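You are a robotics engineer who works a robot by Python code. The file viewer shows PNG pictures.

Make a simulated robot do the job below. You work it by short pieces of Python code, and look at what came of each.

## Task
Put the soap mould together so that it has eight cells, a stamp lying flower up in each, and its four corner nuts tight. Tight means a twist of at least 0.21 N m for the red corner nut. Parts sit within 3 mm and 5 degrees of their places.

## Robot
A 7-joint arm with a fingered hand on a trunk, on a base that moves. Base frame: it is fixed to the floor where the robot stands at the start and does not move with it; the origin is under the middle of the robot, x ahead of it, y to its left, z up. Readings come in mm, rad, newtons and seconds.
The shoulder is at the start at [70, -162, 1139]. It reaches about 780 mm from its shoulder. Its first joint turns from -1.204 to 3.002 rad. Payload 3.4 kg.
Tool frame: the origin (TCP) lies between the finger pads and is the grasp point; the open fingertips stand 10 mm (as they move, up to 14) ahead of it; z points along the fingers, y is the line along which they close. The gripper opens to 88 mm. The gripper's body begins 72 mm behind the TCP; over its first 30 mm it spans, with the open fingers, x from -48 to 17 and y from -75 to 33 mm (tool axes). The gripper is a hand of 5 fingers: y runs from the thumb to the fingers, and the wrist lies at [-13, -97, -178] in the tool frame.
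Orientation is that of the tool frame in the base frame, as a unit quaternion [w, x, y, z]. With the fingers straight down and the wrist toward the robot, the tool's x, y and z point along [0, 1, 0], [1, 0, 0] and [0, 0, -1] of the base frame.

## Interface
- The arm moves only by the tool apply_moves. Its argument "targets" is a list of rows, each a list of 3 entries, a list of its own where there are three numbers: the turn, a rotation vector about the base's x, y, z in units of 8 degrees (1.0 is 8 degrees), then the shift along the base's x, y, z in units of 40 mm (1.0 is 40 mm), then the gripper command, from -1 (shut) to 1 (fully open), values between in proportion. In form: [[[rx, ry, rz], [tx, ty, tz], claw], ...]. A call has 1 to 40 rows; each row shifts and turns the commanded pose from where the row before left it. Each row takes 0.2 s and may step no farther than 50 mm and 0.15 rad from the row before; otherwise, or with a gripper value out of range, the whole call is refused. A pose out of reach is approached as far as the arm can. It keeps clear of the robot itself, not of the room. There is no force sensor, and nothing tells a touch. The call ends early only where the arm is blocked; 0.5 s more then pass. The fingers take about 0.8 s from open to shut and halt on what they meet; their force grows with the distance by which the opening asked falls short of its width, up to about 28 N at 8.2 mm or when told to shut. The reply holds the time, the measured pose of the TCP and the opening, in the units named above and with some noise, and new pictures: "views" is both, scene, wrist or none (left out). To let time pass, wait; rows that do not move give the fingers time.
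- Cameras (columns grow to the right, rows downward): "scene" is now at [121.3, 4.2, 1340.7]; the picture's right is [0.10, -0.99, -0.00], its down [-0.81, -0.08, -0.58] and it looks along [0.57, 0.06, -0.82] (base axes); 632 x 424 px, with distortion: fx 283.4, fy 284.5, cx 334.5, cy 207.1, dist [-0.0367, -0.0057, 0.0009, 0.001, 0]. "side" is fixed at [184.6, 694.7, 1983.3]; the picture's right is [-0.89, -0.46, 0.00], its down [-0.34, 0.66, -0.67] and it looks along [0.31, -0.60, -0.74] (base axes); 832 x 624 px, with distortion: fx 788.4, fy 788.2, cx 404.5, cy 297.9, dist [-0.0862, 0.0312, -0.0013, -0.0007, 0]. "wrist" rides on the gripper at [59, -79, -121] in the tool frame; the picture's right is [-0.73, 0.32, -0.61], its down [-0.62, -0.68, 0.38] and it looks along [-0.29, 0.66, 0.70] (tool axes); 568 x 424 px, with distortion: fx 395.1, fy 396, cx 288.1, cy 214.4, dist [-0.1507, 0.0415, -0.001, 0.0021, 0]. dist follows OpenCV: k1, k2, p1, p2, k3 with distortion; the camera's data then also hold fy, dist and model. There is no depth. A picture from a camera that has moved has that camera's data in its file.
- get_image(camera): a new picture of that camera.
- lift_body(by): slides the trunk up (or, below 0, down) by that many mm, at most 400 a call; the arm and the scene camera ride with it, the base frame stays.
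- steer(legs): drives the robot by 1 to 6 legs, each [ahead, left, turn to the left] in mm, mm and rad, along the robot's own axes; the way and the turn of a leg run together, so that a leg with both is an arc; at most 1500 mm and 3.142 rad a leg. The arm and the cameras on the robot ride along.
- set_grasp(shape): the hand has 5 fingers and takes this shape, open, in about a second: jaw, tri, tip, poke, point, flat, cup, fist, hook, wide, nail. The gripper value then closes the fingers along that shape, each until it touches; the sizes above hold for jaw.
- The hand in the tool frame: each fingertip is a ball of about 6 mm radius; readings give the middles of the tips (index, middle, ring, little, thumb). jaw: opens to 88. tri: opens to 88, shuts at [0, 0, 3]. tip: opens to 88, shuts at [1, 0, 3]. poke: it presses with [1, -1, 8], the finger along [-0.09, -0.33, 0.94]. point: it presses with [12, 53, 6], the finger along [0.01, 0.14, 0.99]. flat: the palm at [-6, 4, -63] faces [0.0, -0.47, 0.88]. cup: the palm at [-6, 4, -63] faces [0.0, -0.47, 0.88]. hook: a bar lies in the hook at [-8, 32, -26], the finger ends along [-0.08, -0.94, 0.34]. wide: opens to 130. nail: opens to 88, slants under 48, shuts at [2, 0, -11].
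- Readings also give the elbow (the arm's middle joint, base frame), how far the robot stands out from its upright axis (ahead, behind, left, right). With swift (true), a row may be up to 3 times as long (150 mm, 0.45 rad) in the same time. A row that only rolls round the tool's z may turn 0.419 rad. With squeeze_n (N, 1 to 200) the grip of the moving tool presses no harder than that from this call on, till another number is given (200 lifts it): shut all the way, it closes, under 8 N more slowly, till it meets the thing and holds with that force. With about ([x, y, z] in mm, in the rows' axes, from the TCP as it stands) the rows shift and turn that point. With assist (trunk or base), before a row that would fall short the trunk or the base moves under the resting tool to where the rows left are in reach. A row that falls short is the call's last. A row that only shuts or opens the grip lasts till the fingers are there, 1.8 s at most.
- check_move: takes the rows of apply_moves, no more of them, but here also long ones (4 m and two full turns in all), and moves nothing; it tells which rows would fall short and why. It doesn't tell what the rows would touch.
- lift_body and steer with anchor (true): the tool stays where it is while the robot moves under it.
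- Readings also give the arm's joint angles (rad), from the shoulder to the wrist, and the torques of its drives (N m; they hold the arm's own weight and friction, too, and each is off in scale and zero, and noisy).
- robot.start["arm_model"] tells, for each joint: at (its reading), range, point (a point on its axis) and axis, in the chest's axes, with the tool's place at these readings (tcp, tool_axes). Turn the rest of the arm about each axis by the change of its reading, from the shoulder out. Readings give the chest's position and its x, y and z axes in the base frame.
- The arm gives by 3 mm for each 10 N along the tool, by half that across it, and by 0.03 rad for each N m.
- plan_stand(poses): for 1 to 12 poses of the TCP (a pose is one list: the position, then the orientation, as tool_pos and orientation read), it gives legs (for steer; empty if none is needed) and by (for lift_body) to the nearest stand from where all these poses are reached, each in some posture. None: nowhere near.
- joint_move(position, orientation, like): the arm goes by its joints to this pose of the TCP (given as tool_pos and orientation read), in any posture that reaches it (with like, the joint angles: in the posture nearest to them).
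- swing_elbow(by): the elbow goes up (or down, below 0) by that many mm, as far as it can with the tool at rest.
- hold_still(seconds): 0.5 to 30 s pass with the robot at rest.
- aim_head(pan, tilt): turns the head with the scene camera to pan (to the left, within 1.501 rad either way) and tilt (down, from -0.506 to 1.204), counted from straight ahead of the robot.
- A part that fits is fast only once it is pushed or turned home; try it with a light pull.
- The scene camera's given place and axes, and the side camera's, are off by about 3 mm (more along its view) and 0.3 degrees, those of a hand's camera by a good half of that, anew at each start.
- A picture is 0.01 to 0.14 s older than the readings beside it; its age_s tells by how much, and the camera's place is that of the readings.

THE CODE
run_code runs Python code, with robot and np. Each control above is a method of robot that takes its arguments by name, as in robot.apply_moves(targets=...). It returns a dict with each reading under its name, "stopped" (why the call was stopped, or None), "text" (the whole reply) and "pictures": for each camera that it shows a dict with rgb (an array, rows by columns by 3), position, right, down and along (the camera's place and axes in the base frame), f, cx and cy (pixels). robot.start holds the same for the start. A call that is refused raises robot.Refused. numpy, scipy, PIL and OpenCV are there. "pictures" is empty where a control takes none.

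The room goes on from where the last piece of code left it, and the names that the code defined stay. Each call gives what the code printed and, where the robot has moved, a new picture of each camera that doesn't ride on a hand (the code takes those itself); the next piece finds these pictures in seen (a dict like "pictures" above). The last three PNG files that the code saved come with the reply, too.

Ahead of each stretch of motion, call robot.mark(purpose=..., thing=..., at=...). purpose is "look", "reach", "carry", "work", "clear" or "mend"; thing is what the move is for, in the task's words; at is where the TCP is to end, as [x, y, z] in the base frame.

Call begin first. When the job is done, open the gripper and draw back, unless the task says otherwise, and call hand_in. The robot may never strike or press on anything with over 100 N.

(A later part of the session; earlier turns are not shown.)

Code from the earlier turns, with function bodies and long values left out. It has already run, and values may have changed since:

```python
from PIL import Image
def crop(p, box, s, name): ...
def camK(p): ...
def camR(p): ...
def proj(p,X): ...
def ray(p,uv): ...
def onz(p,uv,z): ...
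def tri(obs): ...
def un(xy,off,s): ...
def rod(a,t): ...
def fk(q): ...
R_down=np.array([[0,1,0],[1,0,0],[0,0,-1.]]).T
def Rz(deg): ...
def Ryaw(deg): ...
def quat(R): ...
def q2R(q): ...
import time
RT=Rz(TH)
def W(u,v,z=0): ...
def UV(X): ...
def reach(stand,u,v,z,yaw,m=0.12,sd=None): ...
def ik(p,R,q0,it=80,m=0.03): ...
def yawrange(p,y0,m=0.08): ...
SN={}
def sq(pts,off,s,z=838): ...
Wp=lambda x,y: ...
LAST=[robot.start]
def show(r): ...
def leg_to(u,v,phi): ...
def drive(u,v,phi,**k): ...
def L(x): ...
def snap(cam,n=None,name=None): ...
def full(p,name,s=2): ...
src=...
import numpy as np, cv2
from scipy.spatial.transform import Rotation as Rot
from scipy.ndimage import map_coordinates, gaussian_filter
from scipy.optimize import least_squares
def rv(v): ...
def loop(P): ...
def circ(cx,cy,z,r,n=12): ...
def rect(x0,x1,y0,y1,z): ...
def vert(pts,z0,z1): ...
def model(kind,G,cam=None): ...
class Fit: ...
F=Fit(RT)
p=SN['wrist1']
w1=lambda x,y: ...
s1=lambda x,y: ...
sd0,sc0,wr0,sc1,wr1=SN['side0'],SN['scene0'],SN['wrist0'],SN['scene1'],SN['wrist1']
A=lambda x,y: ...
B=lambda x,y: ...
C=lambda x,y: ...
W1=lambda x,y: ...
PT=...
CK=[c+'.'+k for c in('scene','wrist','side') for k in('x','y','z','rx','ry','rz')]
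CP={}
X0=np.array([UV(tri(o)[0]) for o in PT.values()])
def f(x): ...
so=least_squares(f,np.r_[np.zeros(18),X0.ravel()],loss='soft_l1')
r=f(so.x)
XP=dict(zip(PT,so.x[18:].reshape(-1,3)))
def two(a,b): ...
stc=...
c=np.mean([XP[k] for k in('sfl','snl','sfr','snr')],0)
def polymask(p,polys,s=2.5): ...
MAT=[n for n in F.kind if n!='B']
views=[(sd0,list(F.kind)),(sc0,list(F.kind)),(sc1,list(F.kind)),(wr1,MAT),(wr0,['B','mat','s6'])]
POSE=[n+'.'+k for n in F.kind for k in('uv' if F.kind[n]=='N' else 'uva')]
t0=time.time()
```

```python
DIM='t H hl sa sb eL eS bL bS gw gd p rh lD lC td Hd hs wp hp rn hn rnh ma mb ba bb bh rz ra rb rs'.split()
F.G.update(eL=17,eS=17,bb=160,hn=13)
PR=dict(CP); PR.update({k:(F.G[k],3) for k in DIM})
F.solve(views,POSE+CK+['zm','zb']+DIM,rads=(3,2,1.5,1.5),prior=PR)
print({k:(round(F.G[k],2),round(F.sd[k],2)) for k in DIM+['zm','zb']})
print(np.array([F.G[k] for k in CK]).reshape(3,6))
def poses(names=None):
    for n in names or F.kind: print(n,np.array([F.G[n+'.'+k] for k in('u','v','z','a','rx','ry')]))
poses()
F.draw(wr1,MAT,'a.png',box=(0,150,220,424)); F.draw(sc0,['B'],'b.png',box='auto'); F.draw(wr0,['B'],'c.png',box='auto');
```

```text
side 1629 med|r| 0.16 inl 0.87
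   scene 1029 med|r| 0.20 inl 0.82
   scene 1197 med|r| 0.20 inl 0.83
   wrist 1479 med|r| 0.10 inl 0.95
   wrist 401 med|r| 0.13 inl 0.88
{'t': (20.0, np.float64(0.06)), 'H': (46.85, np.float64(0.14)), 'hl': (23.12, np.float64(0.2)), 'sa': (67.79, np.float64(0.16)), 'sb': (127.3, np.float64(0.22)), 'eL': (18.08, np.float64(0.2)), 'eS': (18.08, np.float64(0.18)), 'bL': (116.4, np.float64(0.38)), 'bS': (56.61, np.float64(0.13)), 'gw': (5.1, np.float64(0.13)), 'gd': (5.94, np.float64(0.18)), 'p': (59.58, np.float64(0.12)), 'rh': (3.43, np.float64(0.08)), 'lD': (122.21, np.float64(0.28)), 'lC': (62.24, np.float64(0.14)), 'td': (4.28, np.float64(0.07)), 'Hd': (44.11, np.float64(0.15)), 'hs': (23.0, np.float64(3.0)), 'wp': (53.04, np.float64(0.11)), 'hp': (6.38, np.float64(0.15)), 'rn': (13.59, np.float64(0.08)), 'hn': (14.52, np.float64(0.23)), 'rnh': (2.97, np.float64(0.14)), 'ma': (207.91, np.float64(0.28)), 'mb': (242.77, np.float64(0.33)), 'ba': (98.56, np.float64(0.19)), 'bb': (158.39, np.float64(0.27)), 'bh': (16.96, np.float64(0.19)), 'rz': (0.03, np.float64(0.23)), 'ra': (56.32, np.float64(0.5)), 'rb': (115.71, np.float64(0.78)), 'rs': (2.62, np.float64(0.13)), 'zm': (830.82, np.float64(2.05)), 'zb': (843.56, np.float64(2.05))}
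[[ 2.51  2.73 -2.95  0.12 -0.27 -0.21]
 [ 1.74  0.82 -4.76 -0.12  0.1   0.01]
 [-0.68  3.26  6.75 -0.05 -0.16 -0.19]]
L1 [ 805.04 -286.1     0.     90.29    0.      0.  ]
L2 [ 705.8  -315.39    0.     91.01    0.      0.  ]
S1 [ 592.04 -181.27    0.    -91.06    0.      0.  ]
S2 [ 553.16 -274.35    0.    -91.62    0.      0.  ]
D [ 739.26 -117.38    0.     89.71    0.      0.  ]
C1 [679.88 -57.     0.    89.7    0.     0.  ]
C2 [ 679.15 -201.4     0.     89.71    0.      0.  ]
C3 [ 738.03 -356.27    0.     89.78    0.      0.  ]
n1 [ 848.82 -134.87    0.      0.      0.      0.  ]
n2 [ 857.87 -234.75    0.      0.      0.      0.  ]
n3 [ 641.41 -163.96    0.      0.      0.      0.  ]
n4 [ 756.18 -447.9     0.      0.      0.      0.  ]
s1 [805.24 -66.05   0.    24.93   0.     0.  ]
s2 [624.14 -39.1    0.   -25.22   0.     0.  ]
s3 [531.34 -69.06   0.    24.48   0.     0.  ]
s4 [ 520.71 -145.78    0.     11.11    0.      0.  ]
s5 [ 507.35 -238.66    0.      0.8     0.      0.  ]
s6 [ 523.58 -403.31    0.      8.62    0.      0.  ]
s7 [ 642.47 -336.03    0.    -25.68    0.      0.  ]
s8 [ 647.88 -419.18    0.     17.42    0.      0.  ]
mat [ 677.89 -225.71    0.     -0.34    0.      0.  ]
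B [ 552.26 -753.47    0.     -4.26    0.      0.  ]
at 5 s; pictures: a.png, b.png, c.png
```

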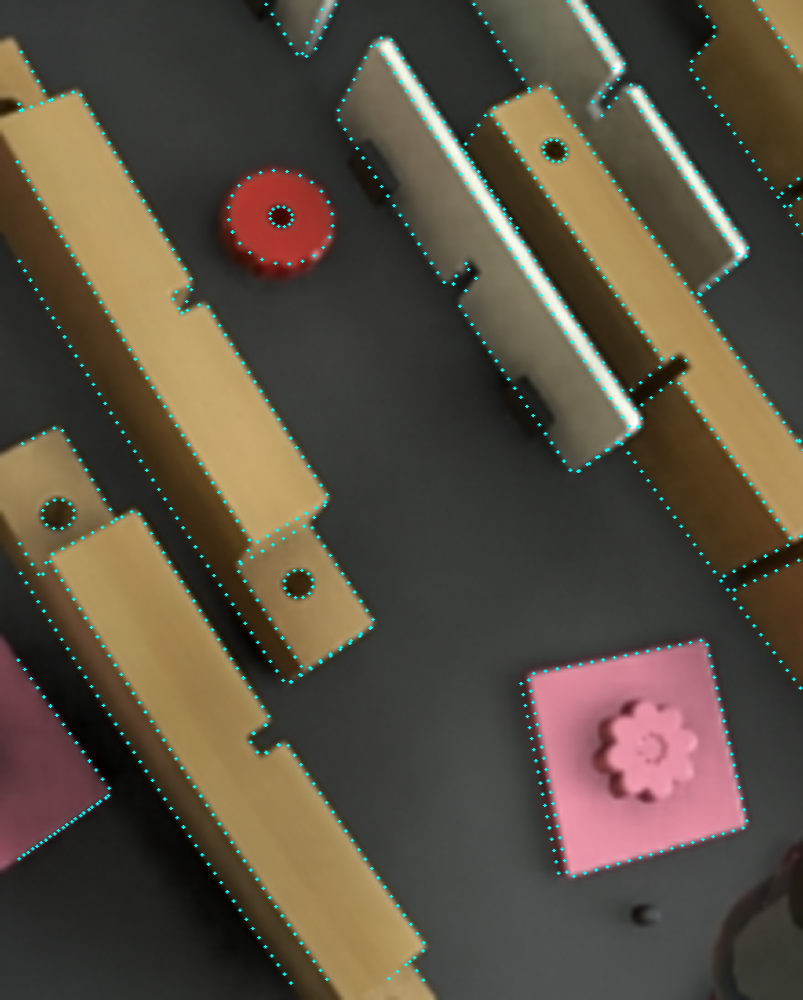

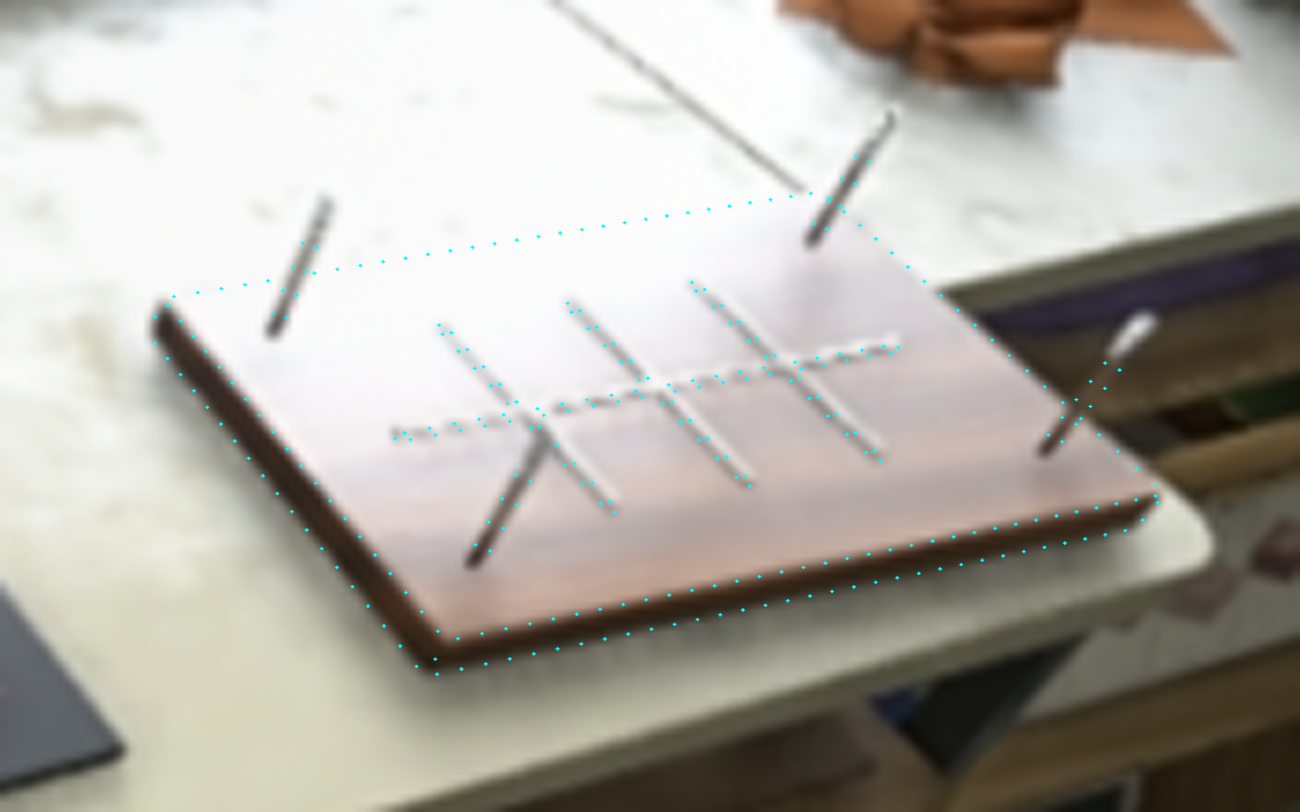

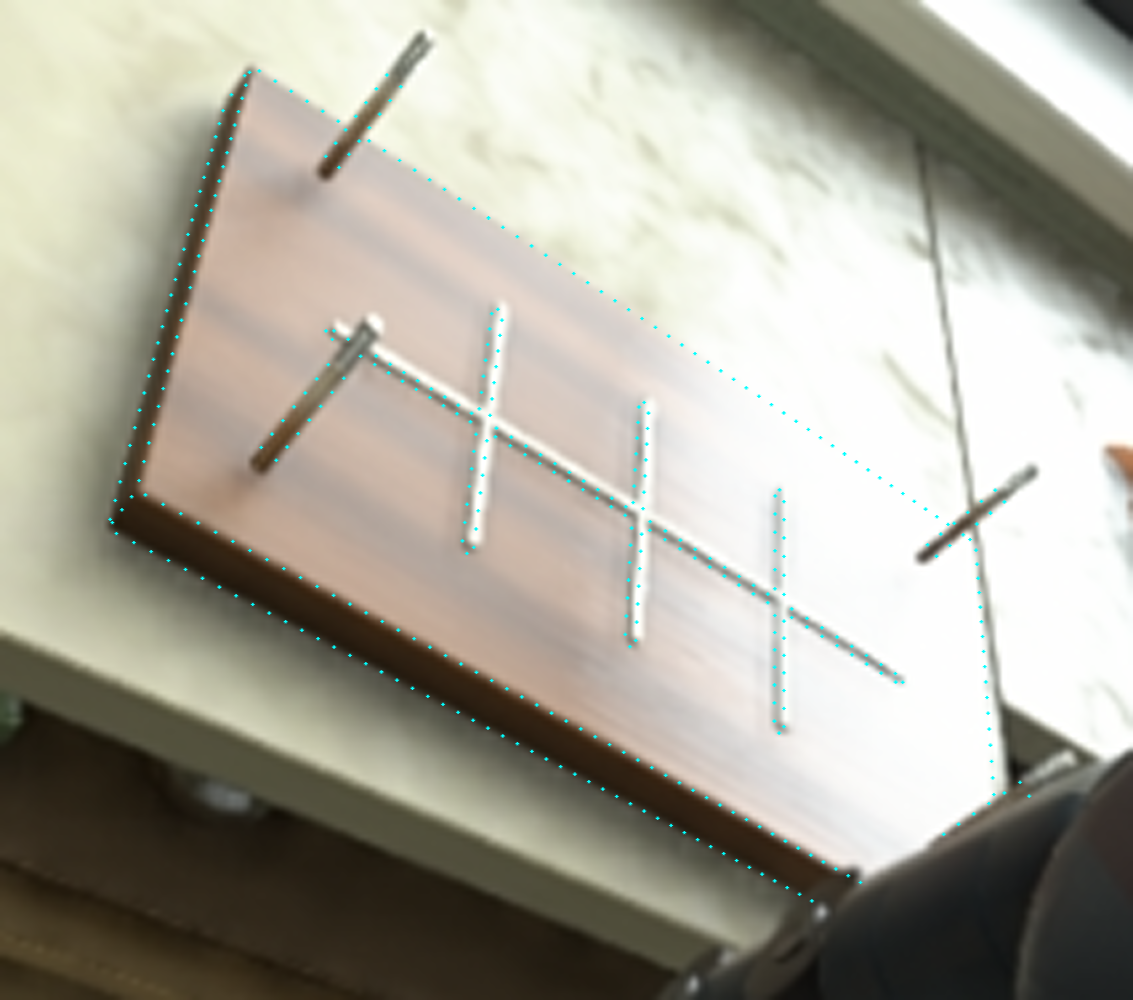

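```python
from scipy.spatial.transform import Slerp
def tool(r=None):
    r=r or LAST[0]; return UV(r['tool_pos']), RT.T@q2R(r['orientation'])
OPEN=[88.]
def rows_for(wps,start=None,blend=25):
    # wps: (pos_uv, R or yaw or None, opening or None, step_mm); positions in the table frame
    p0,R0=start or tool(); P=[p0];Rs=[R0];Gs=[OPEN[0]];cost=[0]
    for w in wps:
        p=np.array(w[0],float); R=Rs[-1] if w[1] is None else (Ryaw(w[1]) if np.isscalar(w[1]) else w[1]); g=Gs[-1] if w[2] is None else w[2]; st=w[3] if len(w)>3 else 42
        a=np.linalg.norm(Rot.from_matrix(R@Rs[-1].T).as_rotvec())
        cost.append(cost[-1]+max(np.linalg.norm(p-P[-1])/st,a/(w[4] if len(w)>4 else .135),1e-3)); P.append(p);Rs.append(R);Gs.append(g)
    P=np.array(P);cost=np.array(cost); T=cost[-1]; sl=Slerp(cost,Rot.from_matrix(Rs))
    ease=min(1.5,T/2); n=int(np.ceil(T+ease)); tt=np.linspace(0,T+ease,n+1)
    ss=np.where(tt<ease,tt**2/(2*ease),np.where(tt>T,T-(T+ease-tt)**2/(2*ease),tt-ease/2)); ss=np.clip(ss,0,T)
    def pos(s):
        x=np.array([np.interp(s,cost,P[:,k]) for k in range(3)])
        for i in range(1,len(P)-1):
            v0=(P[i]-P[i-1])/(cost[i]-cost[i-1]); v1=(P[i+1]-P[i])/(cost[i+1]-cost[i])
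            h=min((cost[i]-cost[i-1])/2,(cost[i+1]-cost[i])/2,blend/max(np.linalg.norm(v0),np.linalg.norm(v1),1e-6))
            if h>0 and abs(s-cost[i])<h: x=x+(v1-v0)*(h-abs(s-cost[i]))**2/(4*h)
        return x
    X=np.array([pos(s) for s in ss]); RR=sl(ss).as_matrix(); rows=[]
    for i in range(1,n+1):
        w=RT@Rot.from_matrix(RR[i]@RR[i-1].T).as_rotvec(); d=RT@(X[i]-X[i-1]); g=np.interp(ss[i],cost,Gs)
        rows.append([(w/np.radians(8)).tolist(),(d/40).tolist(),float(np.clip(g/44-1,-1,1))])
    return rows,Gs[-1]
def go(wps,start=None,blend=25,check=True,quiet=False,**k):
    rows,g=rows_for(wps,start,blend)
    if check and len(rows)<=40:
        c=robot.check_move(targets=rows)
        CHK[0]=c
        if 'short' in c['text'].lower() and 'no row' not in c['text'].lower() and 'none' not in c['text'].lower()[:60]:
            print('CHECK:',c['text']); raise RuntimeError('out of reach')
    for i in range(0,len(rows),40):
        r=robot.apply_moves(targets=rows[i:i+40],views='none',**k)
        if r['stopped']: break
    OPEN[0]=g; LAST[0]=r
    if not quiet or r['stopped']: show(r)
    return r
CHK=[None]
rows,_=rows_for([((805,-66,912),25,50)])
c=robot.check_move(targets=rows); print(len(rows),c)
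```

```text
11 {'stopped': None, 'text': 'every row is in reach\nfingertips at the last pose, as now bent (base frame): [[784.0, 324.0, 909.0], [795.0, 315.0, 908.0], [770.0, 264.0, 957.0], [776.0, 257.0, 963.0], [726.0, 243.0, 910.0]]', 'every row is in reach': '', 'fingertips at the last pose, as now bent (base frame)': [[784.0, 324.0, 909.0], [795.0, 315.0, 908.0], [770.0, 264.0, 957.0], [776.0, 257.0, 963.0], [726.0, 243.0, 910.0]], 'pictures': {}}
at 5 s; pictures: scene, side
```

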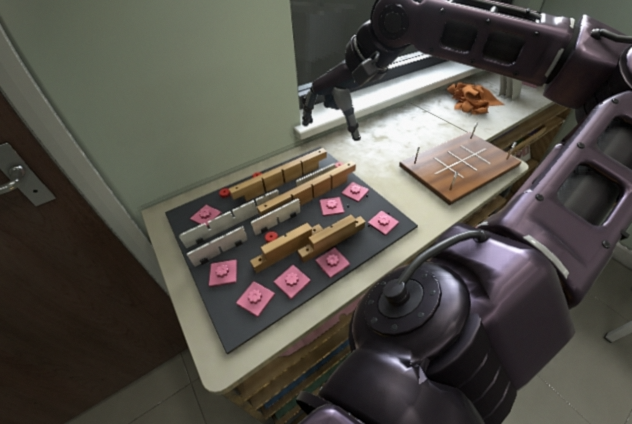

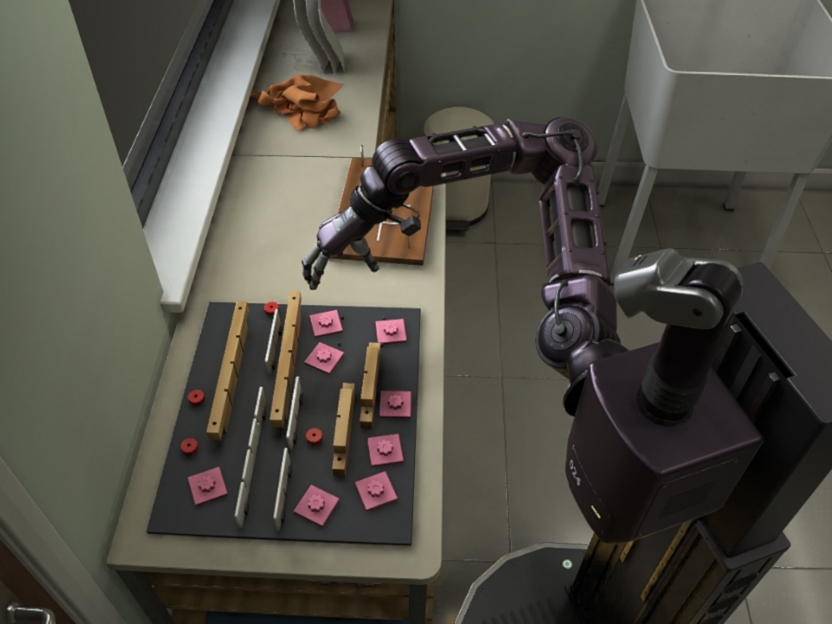

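```python
def go(wps,start=None,blend=25,check=True,quiet=False,**k):
    rows,g=rows_for(wps,start,blend)
    if check:
        c=robot.check_move(targets=rows[:40])
        if 'every row is in reach' not in c['text']:
            print('CHECK:',c['text']); raise RuntimeError('out of reach')
    for i in range(0,len(rows),40):
        r=robot.apply_moves(targets=rows[i:i+40],views='none',**k)
        if r['stopped']: break
    OPEN[0]=g; LAST[0]=r
    if not quiet or r['stopped']: show(r)
    return r
robot.mark(purpose='reach',thing='stamp',at=L(W(805,-66,846)))
r=go([((790,-80,965),25,52),((805,-66,915),25,48,30)])
print(r['fingertips'])
wr2=snap('wrist',name='wrist2'); sc2=snap('scene',name='scene2'); sd2=snap('side',name='side2')
def tips(r=None):
    r=r or LAST[0]; p,R=tool(r); return p+np.array(r['fingertips'])@R.T
F.draw(wr2,MAT,'a.png',pts=tips(),gain=1.4); F.draw(sd2,['s1'],'b.png',box=(130,340,330,540),pts=tips(),gain=1.4); F.draw(sc2,['s1'],'c.png',box=(130,100,330,260),pts=tips(),gain=1.4);
```

```text
t 8.5 stop None tcp(uv) [807.84 -64.47 915.3 ] rpy [ 0.19 -0.18 24.66] gap 48.8 base [124.88  -7.81] 20.79 chest z 1136.6
   q [1.136, 0.89, -0.998, 1.384, 1.045, -1.121, 0.354] tq [11.99, 2.11, 4.31, 2.05, -0.21, 0.31, 0.05] elbow [ 516.23 -270.2  1061.4 ]
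[[6.9, 30.3, 4.2], [-6.8, 30.4, 2.6], [-21.2, -5.7, -46.3], [-31.3, -7.1, -52.0], [-0.3, -30.4, 2.2]]
at 9 s; pictures: scene, side, a.png, b.png, c.png
```

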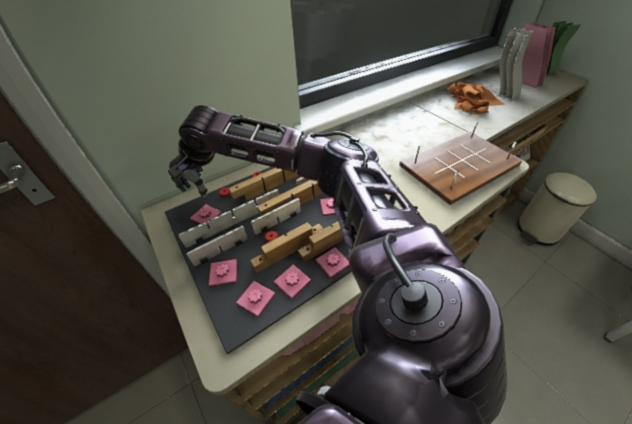

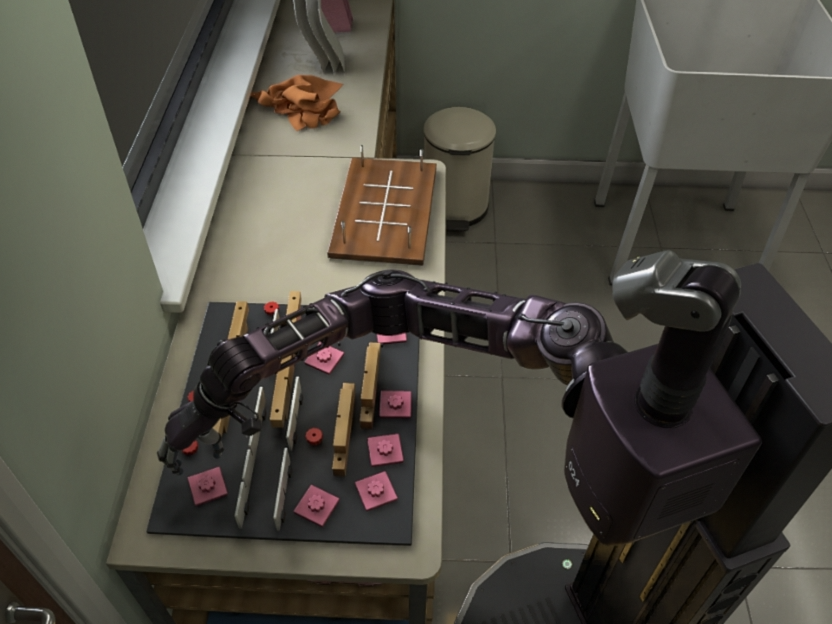

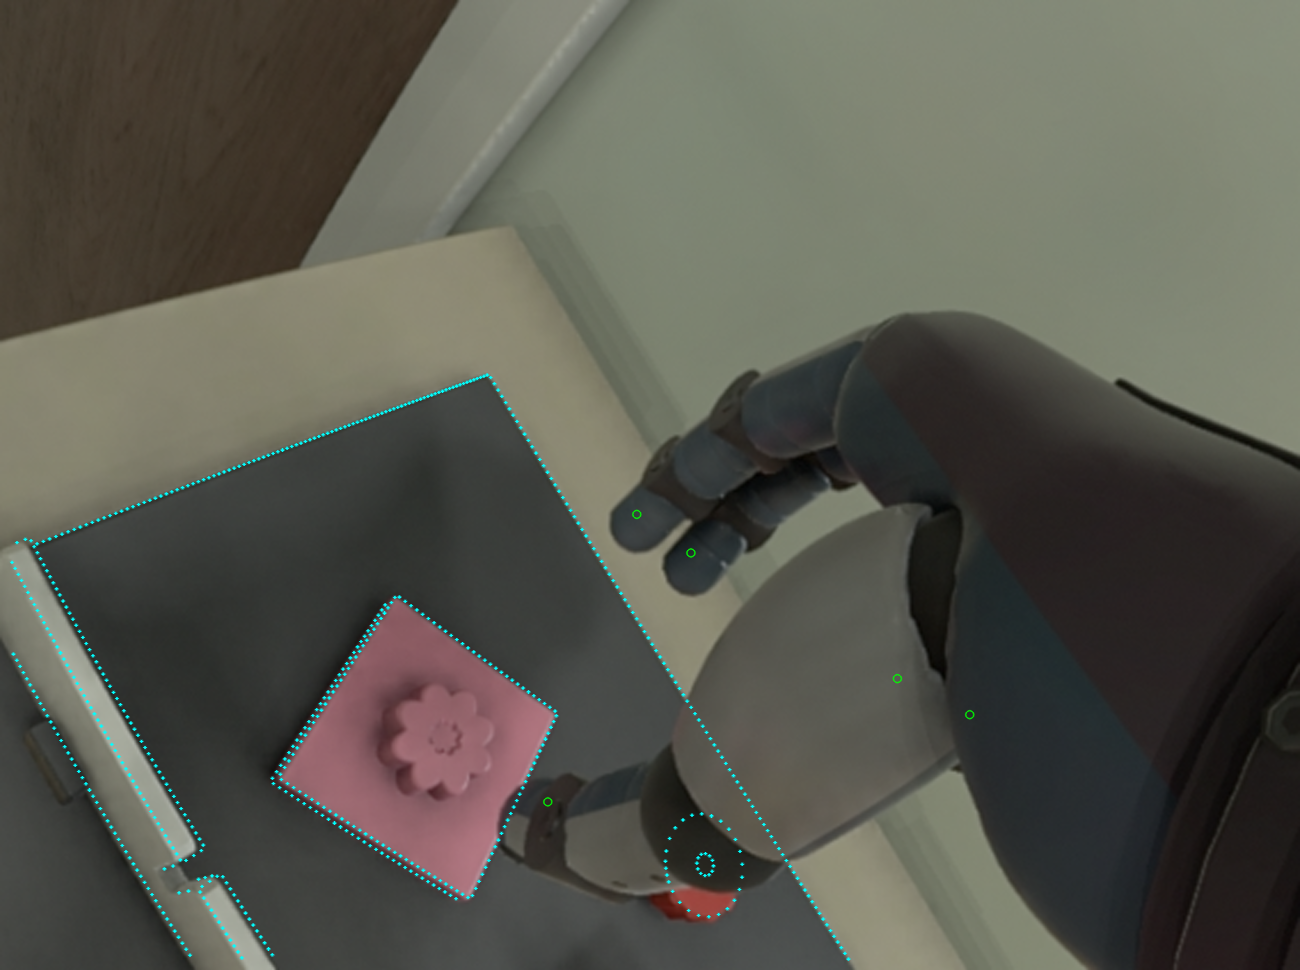

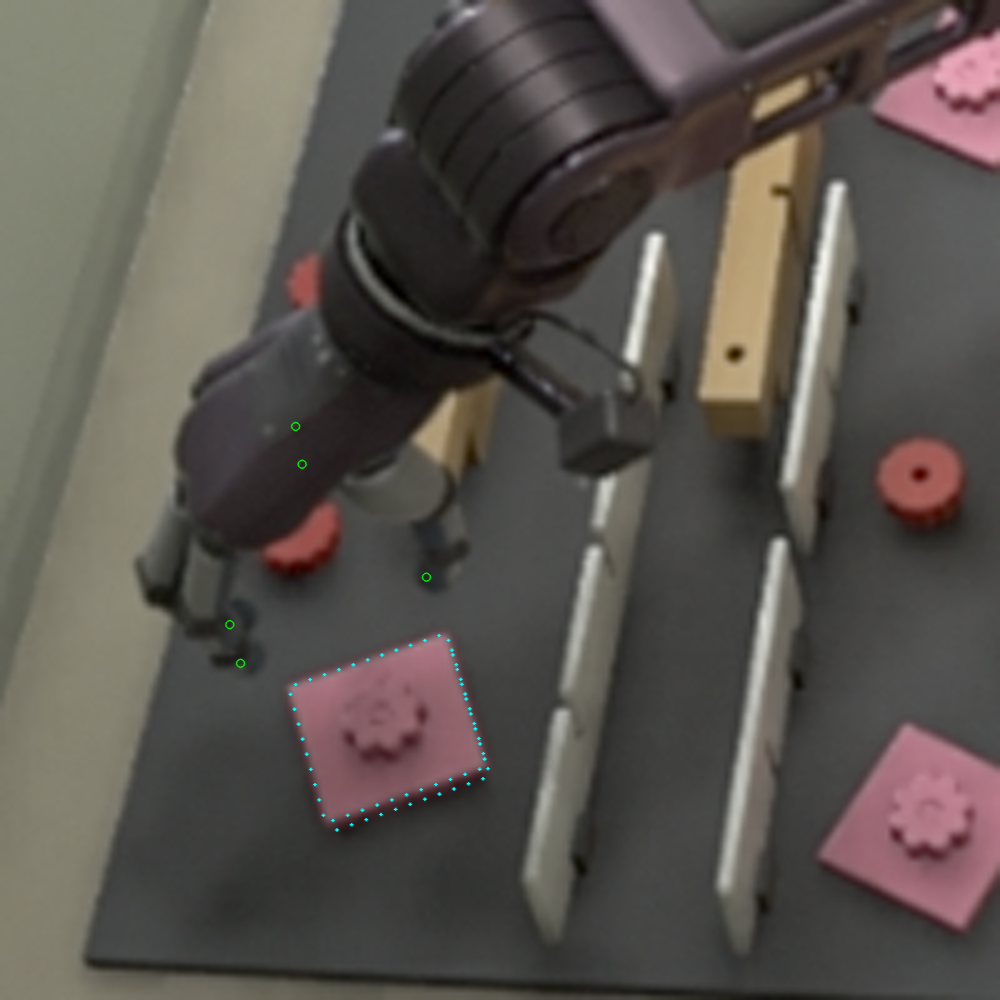

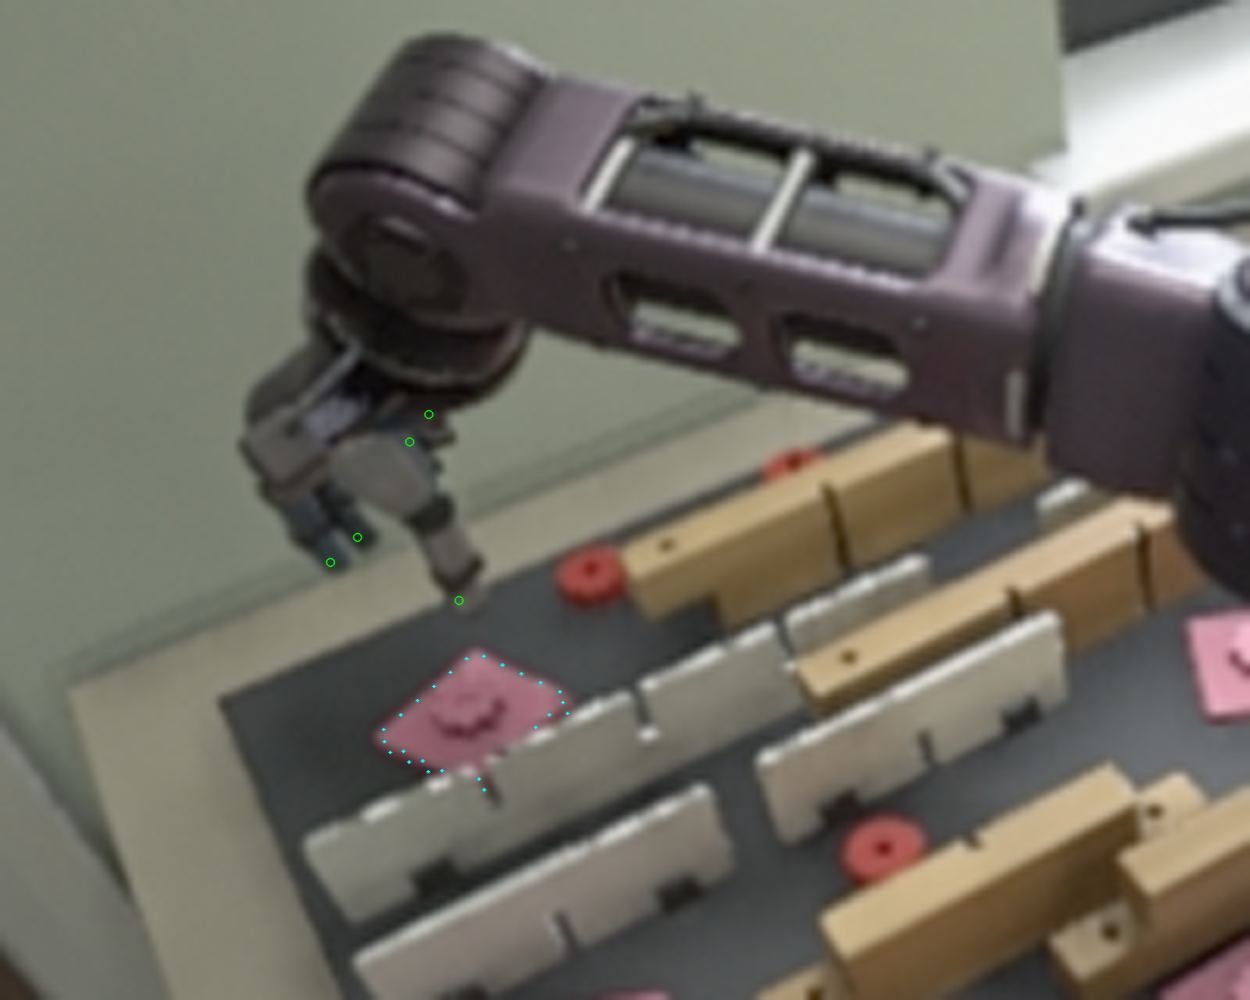

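```python
def cam_in_tool(p):
    t,R=tool(p['state']); F.cam(p); return (p['_o']-t)@R, p['_R']@R
wr0['state']={k:v for k,v in robot.start.items() if k not in('pictures','text')}
for p in (wr0,wr1,wr2): print(*cam_in_tool(p),sep='\n')
def showtips(p,box,sc=9,gain=1.8,nom=True):
    im=F.draw(p,[],None,box=box,sc=sc,gain=gain,occ=[])
    X=tips(p['state'])
    for RO,col in ((F.cam(p),(0,255,0)),((p['_R'],p['_o']),(255,0,0))):
        for x in X[[0,1,4]]:
            d=x-RO[1]; d/=np.linalg.norm(d); a=np.cross(d,[0,0,1]); a/=np.linalg.norm(a); b=np.cross(d,a)
            Q=F.proj(p,[x+6*(a*np.cos(t)+b*np.sin(t)) for t in np.arange(24)*np.pi/12],RO=RO)
            for q in Q: cv2.circle(im,tuple(((q-box[:2]+.5)*sc-.5).round().astype(int).tolist()),2,col,-1)
    return im
Image.fromarray(showtips(wr2,(200,180,350,400),5)).save('a.png'); Image.fromarray(showtips(wr1,(265,165,365,245),10)).save('b.png')
```

```text
[  58.14  -79.1  -121.54]
[[-0.72  0.32 -0.61]
 [-0.63 -0.68  0.38]
 [-0.29  0.66  0.7 ]]
[  56.83  -78.92 -120.44]
[[-0.73  0.32 -0.61]
 [-0.62 -0.68  0.38]
 [-0.29  0.66  0.7 ]]
[  58.88  -80.82 -122.16]
[[-0.72  0.32 -0.61]
 [-0.63 -0.68  0.38]
 [-0.29  0.66  0.7 ]]
at 9 s; pictures: a.png, b.png
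```

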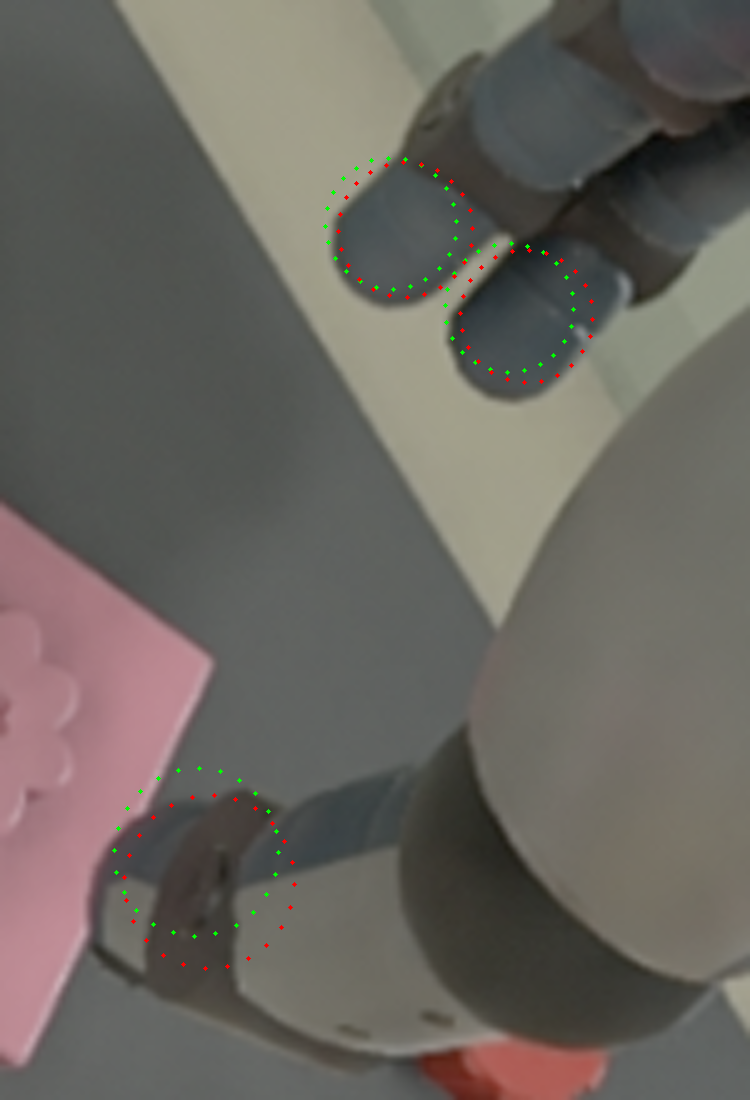

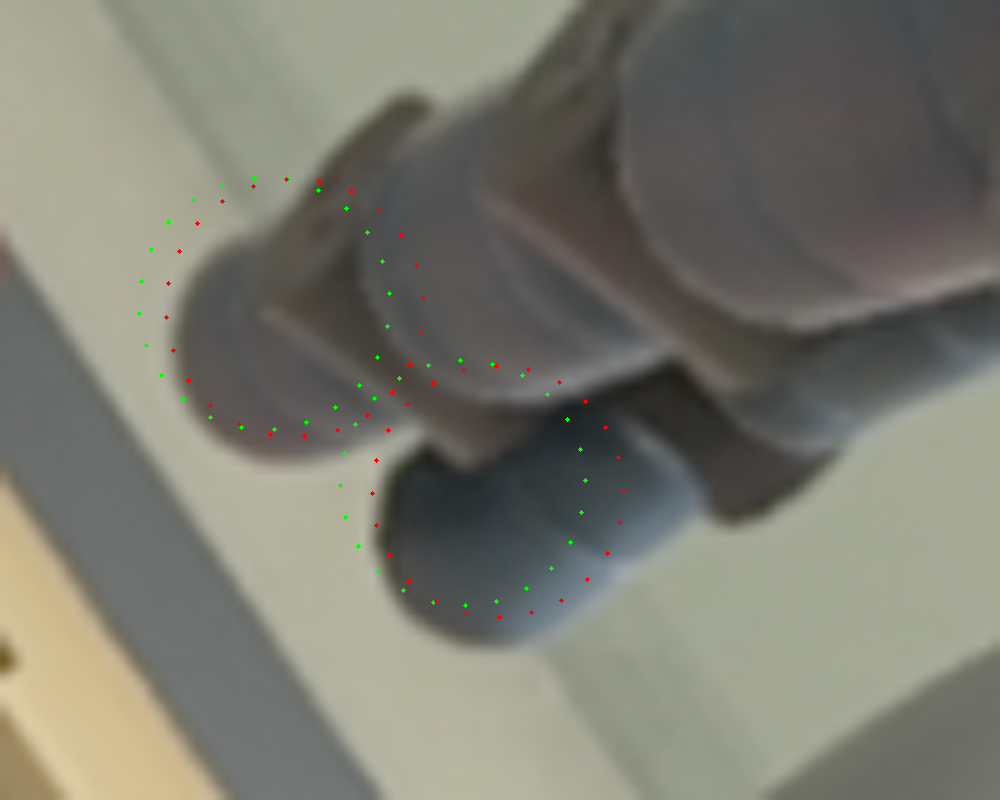

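```python
np.set_printoptions(precision=4)
for p in (wr0,wr1,wr2):
    s=p['state']; print(*cam_in_tool(p),sep='\n'); print(s['tool_pos'],s['orientation'],s['chest position'],s['chest axes'],s['robot x, y, heading'],p['position'],p['age_s'])
    x,R,_,_=fk(np.array(s['joint angles'])); Cx=np.array(s['chest axes']).T; print('fk',Cx@x+s['chest position']-np.array(s['tool_pos']), np.degrees(Rot.from_matrix(Cx@R@q2R(s['orientation']).T).as_rotvec()))
g=robot.get_image(camera='wrist'); print(g['text'],g['taken'])
print(sc1['position'],sc2['position'],sc1['along'],sc2['along'])
np.set_printoptions(precision=2)
```

```text
[  58.144  -79.1   -121.536]
[[-0.7241  0.3236 -0.609 ]
 [-0.6253 -0.6805  0.382 ]
 [-0.2909  0.6574  0.6951]]
[331.8, -435.4, 1096.0] [-0.001, 0.707, 0.707, 0.001] [-0.9, -3.7, 1139.2] [[1.0, 0.0, 0.0004], [0.0, 1.0, 0.0024], [-0.0004, -0.0024, 1.0]] [5.5, 0.0, 0.002] [ 252.7 -377.6 1217.7] 0.116
fk [-0.098   0.8592  0.8973] [-0.2387 -0.0239  0.0012]
[  56.8345  -78.924  -120.4357]
[[-0.7262  0.3219 -0.6075]
 [-0.6232 -0.6814  0.3838]
 [-0.2904  0.6573  0.6954]]
[659.1, -17.0, 1096.5] [-0.001, 0.375, 0.927, 0.0] [118.2, 45.9, 1137.4] [[0.6964, 0.7176, 0.0005], [-0.7176, 0.6964, 0.0025], [0.0015, -0.0021, 1.0]] [116.4, 45.9, 0.801] [ 563.6  -34.3 1217.1] 0.117
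fk [-0.3333  1.8412 -0.8775] [ 0.0844 -0.1683 -0.0805]
[  58.8848  -80.8243 -122.1576]
[[-0.7238  0.3241 -0.6092]
 [-0.6255 -0.681   0.3808]
 [-0.2915  0.6566  0.6956]]
[758.9, 284.3, 915.3] [-0.001, 0.344, 0.939, 0.002] [119.7, 46.0, 1136.6] [[0.6964, 0.7176, -0.0009], [-0.7176, 0.6964, 0.0021], [0.0021, -0.0008, 1.0]] [116.4, 45.9, 0.801] [ 661.8  260.1 1037.4] 0.13
fk [-0.7735  0.7136  1.3586] [-0.2595 -0.1984 -0.0002]
taken 
[ 232.9   64.8 1352.6] [ 233.8   66.5 1350.5] [ 0.6827 -0.138  -0.7175] [ 0.6823 -0.139  -0.7178]
at 9 s; pictures: none, as the robot has not moved
```

```python
src=src.replace("""E+=rect(-w,w,-w,w,hp)+rect(-w,w,-w,w,0); Bx=""","""
        for j in range(8):
            a0=np.radians(45*j+G['ph']); P=[(G['dp']*np.cos(a0)+G['rp']*np.cos(a0+b),G['dp']*np.sin(a0)+G['rp']*np.sin(a0+b),G['hk']) for b in np.radians([-60,-30,0,30,60])]
            E+=[(P[i],P[i+1]) for i in range(4)]
        E+=rect(-w,w,-w,w,hp)+rect(-w,w,-w,w,0); Bx=""").replace("(-k,k,-k*.6,k*.6,0,G['hk']),(-k*.6,k*.6,-k,k,0,G['hk'])","(-k*.85,k*.85,-k*.4,k*.4,0,G['hk']),(-k*.4,k*.4,-k*.85,k*.85,0,G['hk'])")
def reload():
    global F
    old=F; open('fit.py','w').write(src); exec(src,globals()); F=Fit(RT); F.G=old.G; F.kind=old.kind; F.on=old.on
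reload()
F.G.update(ph=0,dp=9.5,rp=4.2,hk=16)
def own(p,name):
    p['own']=name
    for k in('x','y','z','rx','ry','rz'): F.G.setdefault(name+'.'+k,0.)
    return [name+'.'+k for k in('x','y','z','rx','ry','rz')]
def ownprior(ks,t=1.2,a=.12): return {k:(0,a if k.split('.')[1][0]=='r' else t) for k in ks}
polymask(wr2,[[(605,520),(750,365),(900,308),(1300,440),(1300,970),(1060,970),(960,770),(740,890),(610,900),(495,850),(500,790),(670,745),(690,680),(730,610),(665,590)]],1300/568)
ks=own(wr2,'w2'); F.solve([(wr2,['s1','mat','D'])],ks,rads=(6,3,2),prior=ownprior(ks,3,.3)); print([round(F.G[k],2) for k in ks])
F.draw(wr2,['s1'],'a.png',box='auto',gain=1.4);
```

```text
wrist 384 med|r| 0.15 inl 0.74
[1.53, -0.18, 0.36, 0.01, 0.25, -0.01]
at 9 s; pictures: a.png
```

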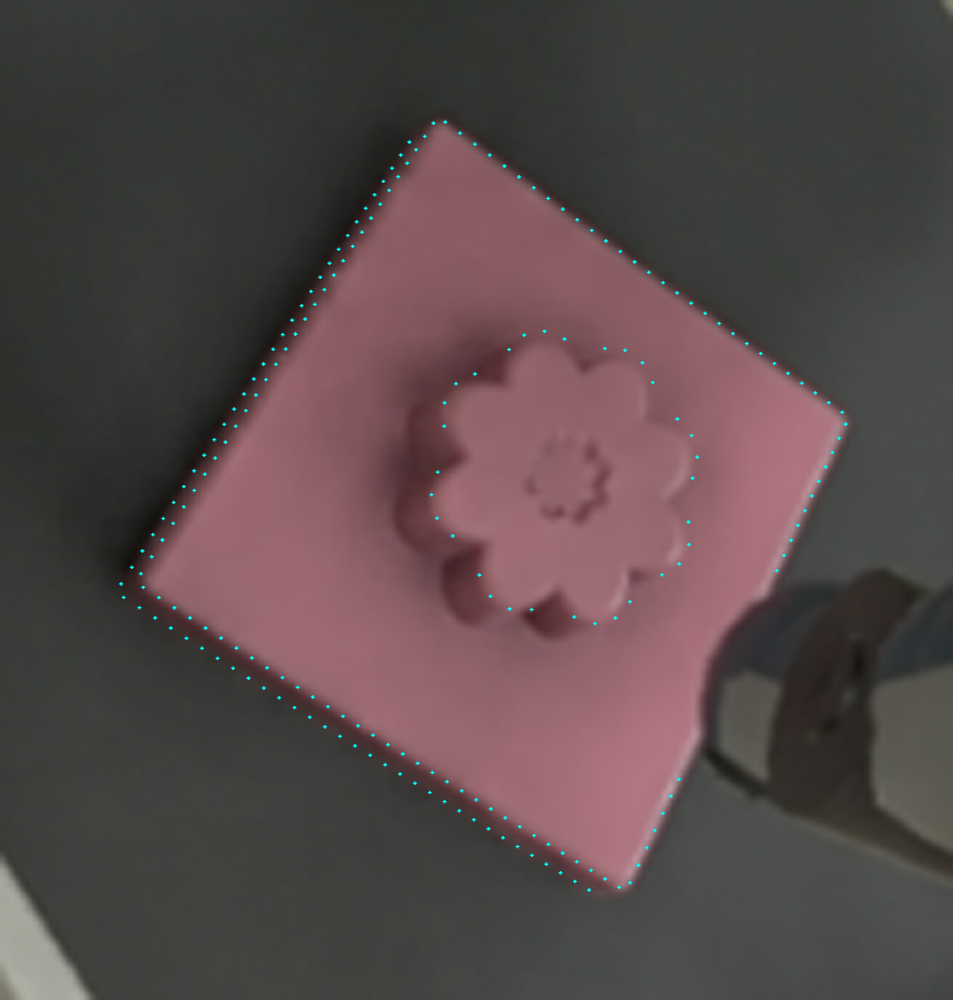

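```python
F.G.update(hp=4,hk=15,dp=9.3,rp=3.9)
OW=own(wr2,'w2')+own(wr1,'w1')+own(wr0,'w0')+own(sc1,'c1')+own(sc0,'c0')
PR.update(ownprior(OW,.9,.08)); DIM2=DIM+['hk','dp','rp']; PR.update({k:(F.G[k],2) for k in('hk','dp','rp','hp')}); PR['p']=(60,.15)
views=[(sd0,list(F.kind)),(sc0,list(F.kind)),(sc1,list(F.kind)),(wr1,MAT),(wr0,['B','mat','s6']),(wr2,['s1','mat','D'])]
F.solve(views,POSE+CK+['zm','zb']+DIM2+OW,rads=(2.5,1.5,1.5),prior=PR)
print({k:round(F.G[k],2) for k in DIM2+['zm','zb']},F.sd['zm'])
print(np.array([F.G[k] for k in CK]).reshape(3,6)); print(np.array([F.G[k] for k in OW]).reshape(-1,6)); poses(['s1','B','D'])
F.draw(wr2,['s1','D'],'a.png',box=(0,230,260,424),gain=1.4);
```

```text
side 1680 med|r| 0.15 inl 0.90
   scene 935 med|r| 0.20 inl 0.84
   scene 1137 med|r| 0.19 inl 0.84
   wrist 1553 med|r| 0.11 inl 0.95
   wrist 289 med|r| 0.10 inl 0.97
   wrist 388 med|r| 0.10 inl 0.86
{'t': 20.05, 'H': 46.9, 'hl': 23.15, 'sa': 67.97, 'sb': 127.71, 'eL': 18.16, 'eS': 18.12, 'bL': 116.8, 'bS': 56.77, 'gw': 5.18, 'gd': 5.96, 'p': 59.94, 'rh': 3.44, 'lD': 122.44, 'lC': 62.44, 'td': 4.04, 'Hd': 44.3, 'hs': 23.0, 'wp': 53.14, 'hp': 6.28, 'rn': 13.64, 'hn': 14.59, 'rnh': 2.98, 'ma': 208.7, 'mb': 243.49, 'ba': 98.95, 'bb': 158.84, 'bh': 16.97, 'rz': 2.0, 'ra': 56.0, 'rb': 116.0, 'rs': 2.62, 'hk': 15.02, 'dp': 8.87, 'rp': 3.86, 'zm': 828.7, 'zb': 840.73} 2.0404227257012004
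[[ 2.12  2.86 -1.81  0.09 -0.15 -0.15]
 [ 1.53 -0.36 -1.9  -0.14  0.1   0.06]
 [ 0.8   2.76  3.81  0.01  0.01 -0.13]]
[[ 0.93  0.3   0.05 -0.02  0.02  0.02]
 [-0.67 -0.63  0.42 -0.   -0.08  0.06]
 [ 0.08  0.28 -0.08  0.07  0.01 -0.05]
 [-0.1   0.17  0.06  0.02  0.    0.  ]
 [-0.16 -0.22 -0.18 -0.02 -0.   -0.02]]
s1 [808.33 -64.79   0.    24.88   0.     0.  ]
B [ 555.88 -754.83    0.     -4.21    0.      0.  ]
D [ 742.03 -116.25    0.     89.82    0.      0.  ]
at 9 s; pictures: a.png
```

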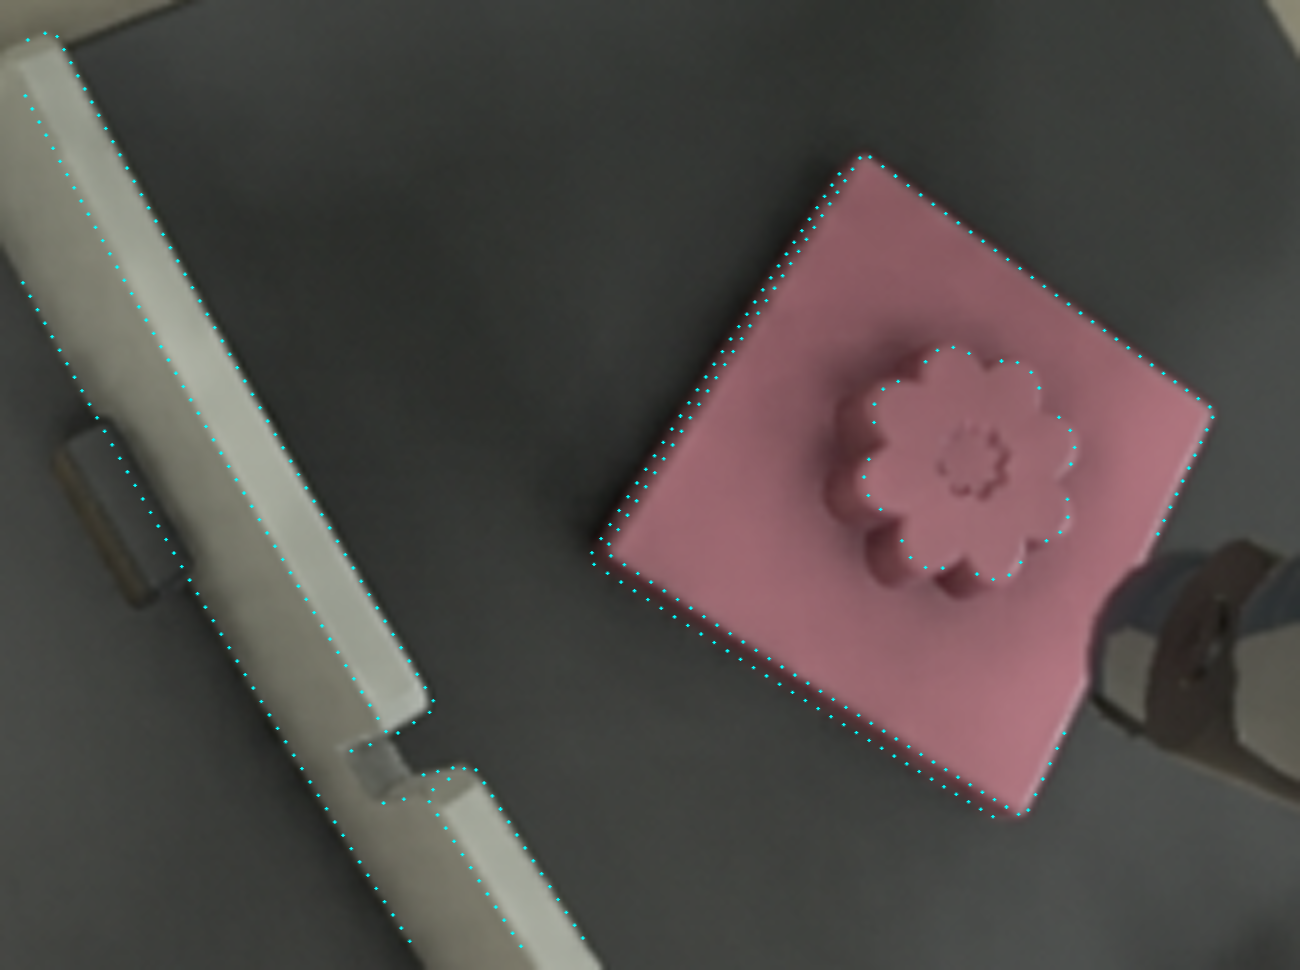

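```python
F.G['hp']=4.5
cT=np.array([58.7,-79.1,-121.2]); u_,_,vt_=np.linalg.svd(sum(cam_in_tool(p)[1] for p in(wr0,wr1,wr2))); RcT=u_@vt_
def vtool(p):
    R,o=F.cam(p); G=F.G
    Rn=rv(np.radians([G['wrist.r'+k] for k in'xyz'])).T@R; on=o-Rn.T@np.array([G['wrist.'+k] for k in'xyz'])
    Rt=Rn.T@RcT; return on-Rt@cT, Rt
def rpy(R): return Rot.from_matrix(R@R_down.T).as_euler('xyz',degrees=True)
t,R=vtool(wr2); print(t,rpy(R))
s=F.pose('s1')[1]; a=F.G['s1.a']; tgt=s-Ryaw(a)@np.array([0,1,0])+[0,0,17.5]
r=go([(tgt+[0,0,35],a,38,30),(tgt,a,38,14)],start=(t,R)); print(tgt,r['fingertips'])
wr3=snap('wrist',name='wrist3'); t,R=vtool(wr3); print(t,rpy(R))
F.draw(wr3,['s1'],'a.png',box=(130,170,380,400),gain=1.4,pts=t+np.array(r['fingertips'])@R.T);
```

```text
[807.06 -64.89 916.28] [ 0.1 -0.1 24.7]
t 10.2 stop None tcp(uv) [806.12 -65.77 844.3 ] rpy [ 0.19 -0.18 25.13] gap 37.1 base [124.88  -7.81] 20.79 chest z 1136.6
   q [1.002, 0.86, -1.011, 1.316, 0.997, -0.96, 0.335] tq [9.98, 3.28, 3.5, 2.01, -0.25, 0.15, 0.05] elbow [ 506.88 -270.35 1031.9 ]
[807.43 -65.22 846.2 ] [[6.9, 25.6, 4.7], [-7.2, 24.3, 3.5], [-21.5, -6.3, -46.6], [-31.3, -7.1, -52.0], [-0.9, -25.8, 1.7]]
[806.7  -66.35 844.44] [ 0.25 -0.14 25.2 ]
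at 10 s; pictures: scene, side, a.png
```

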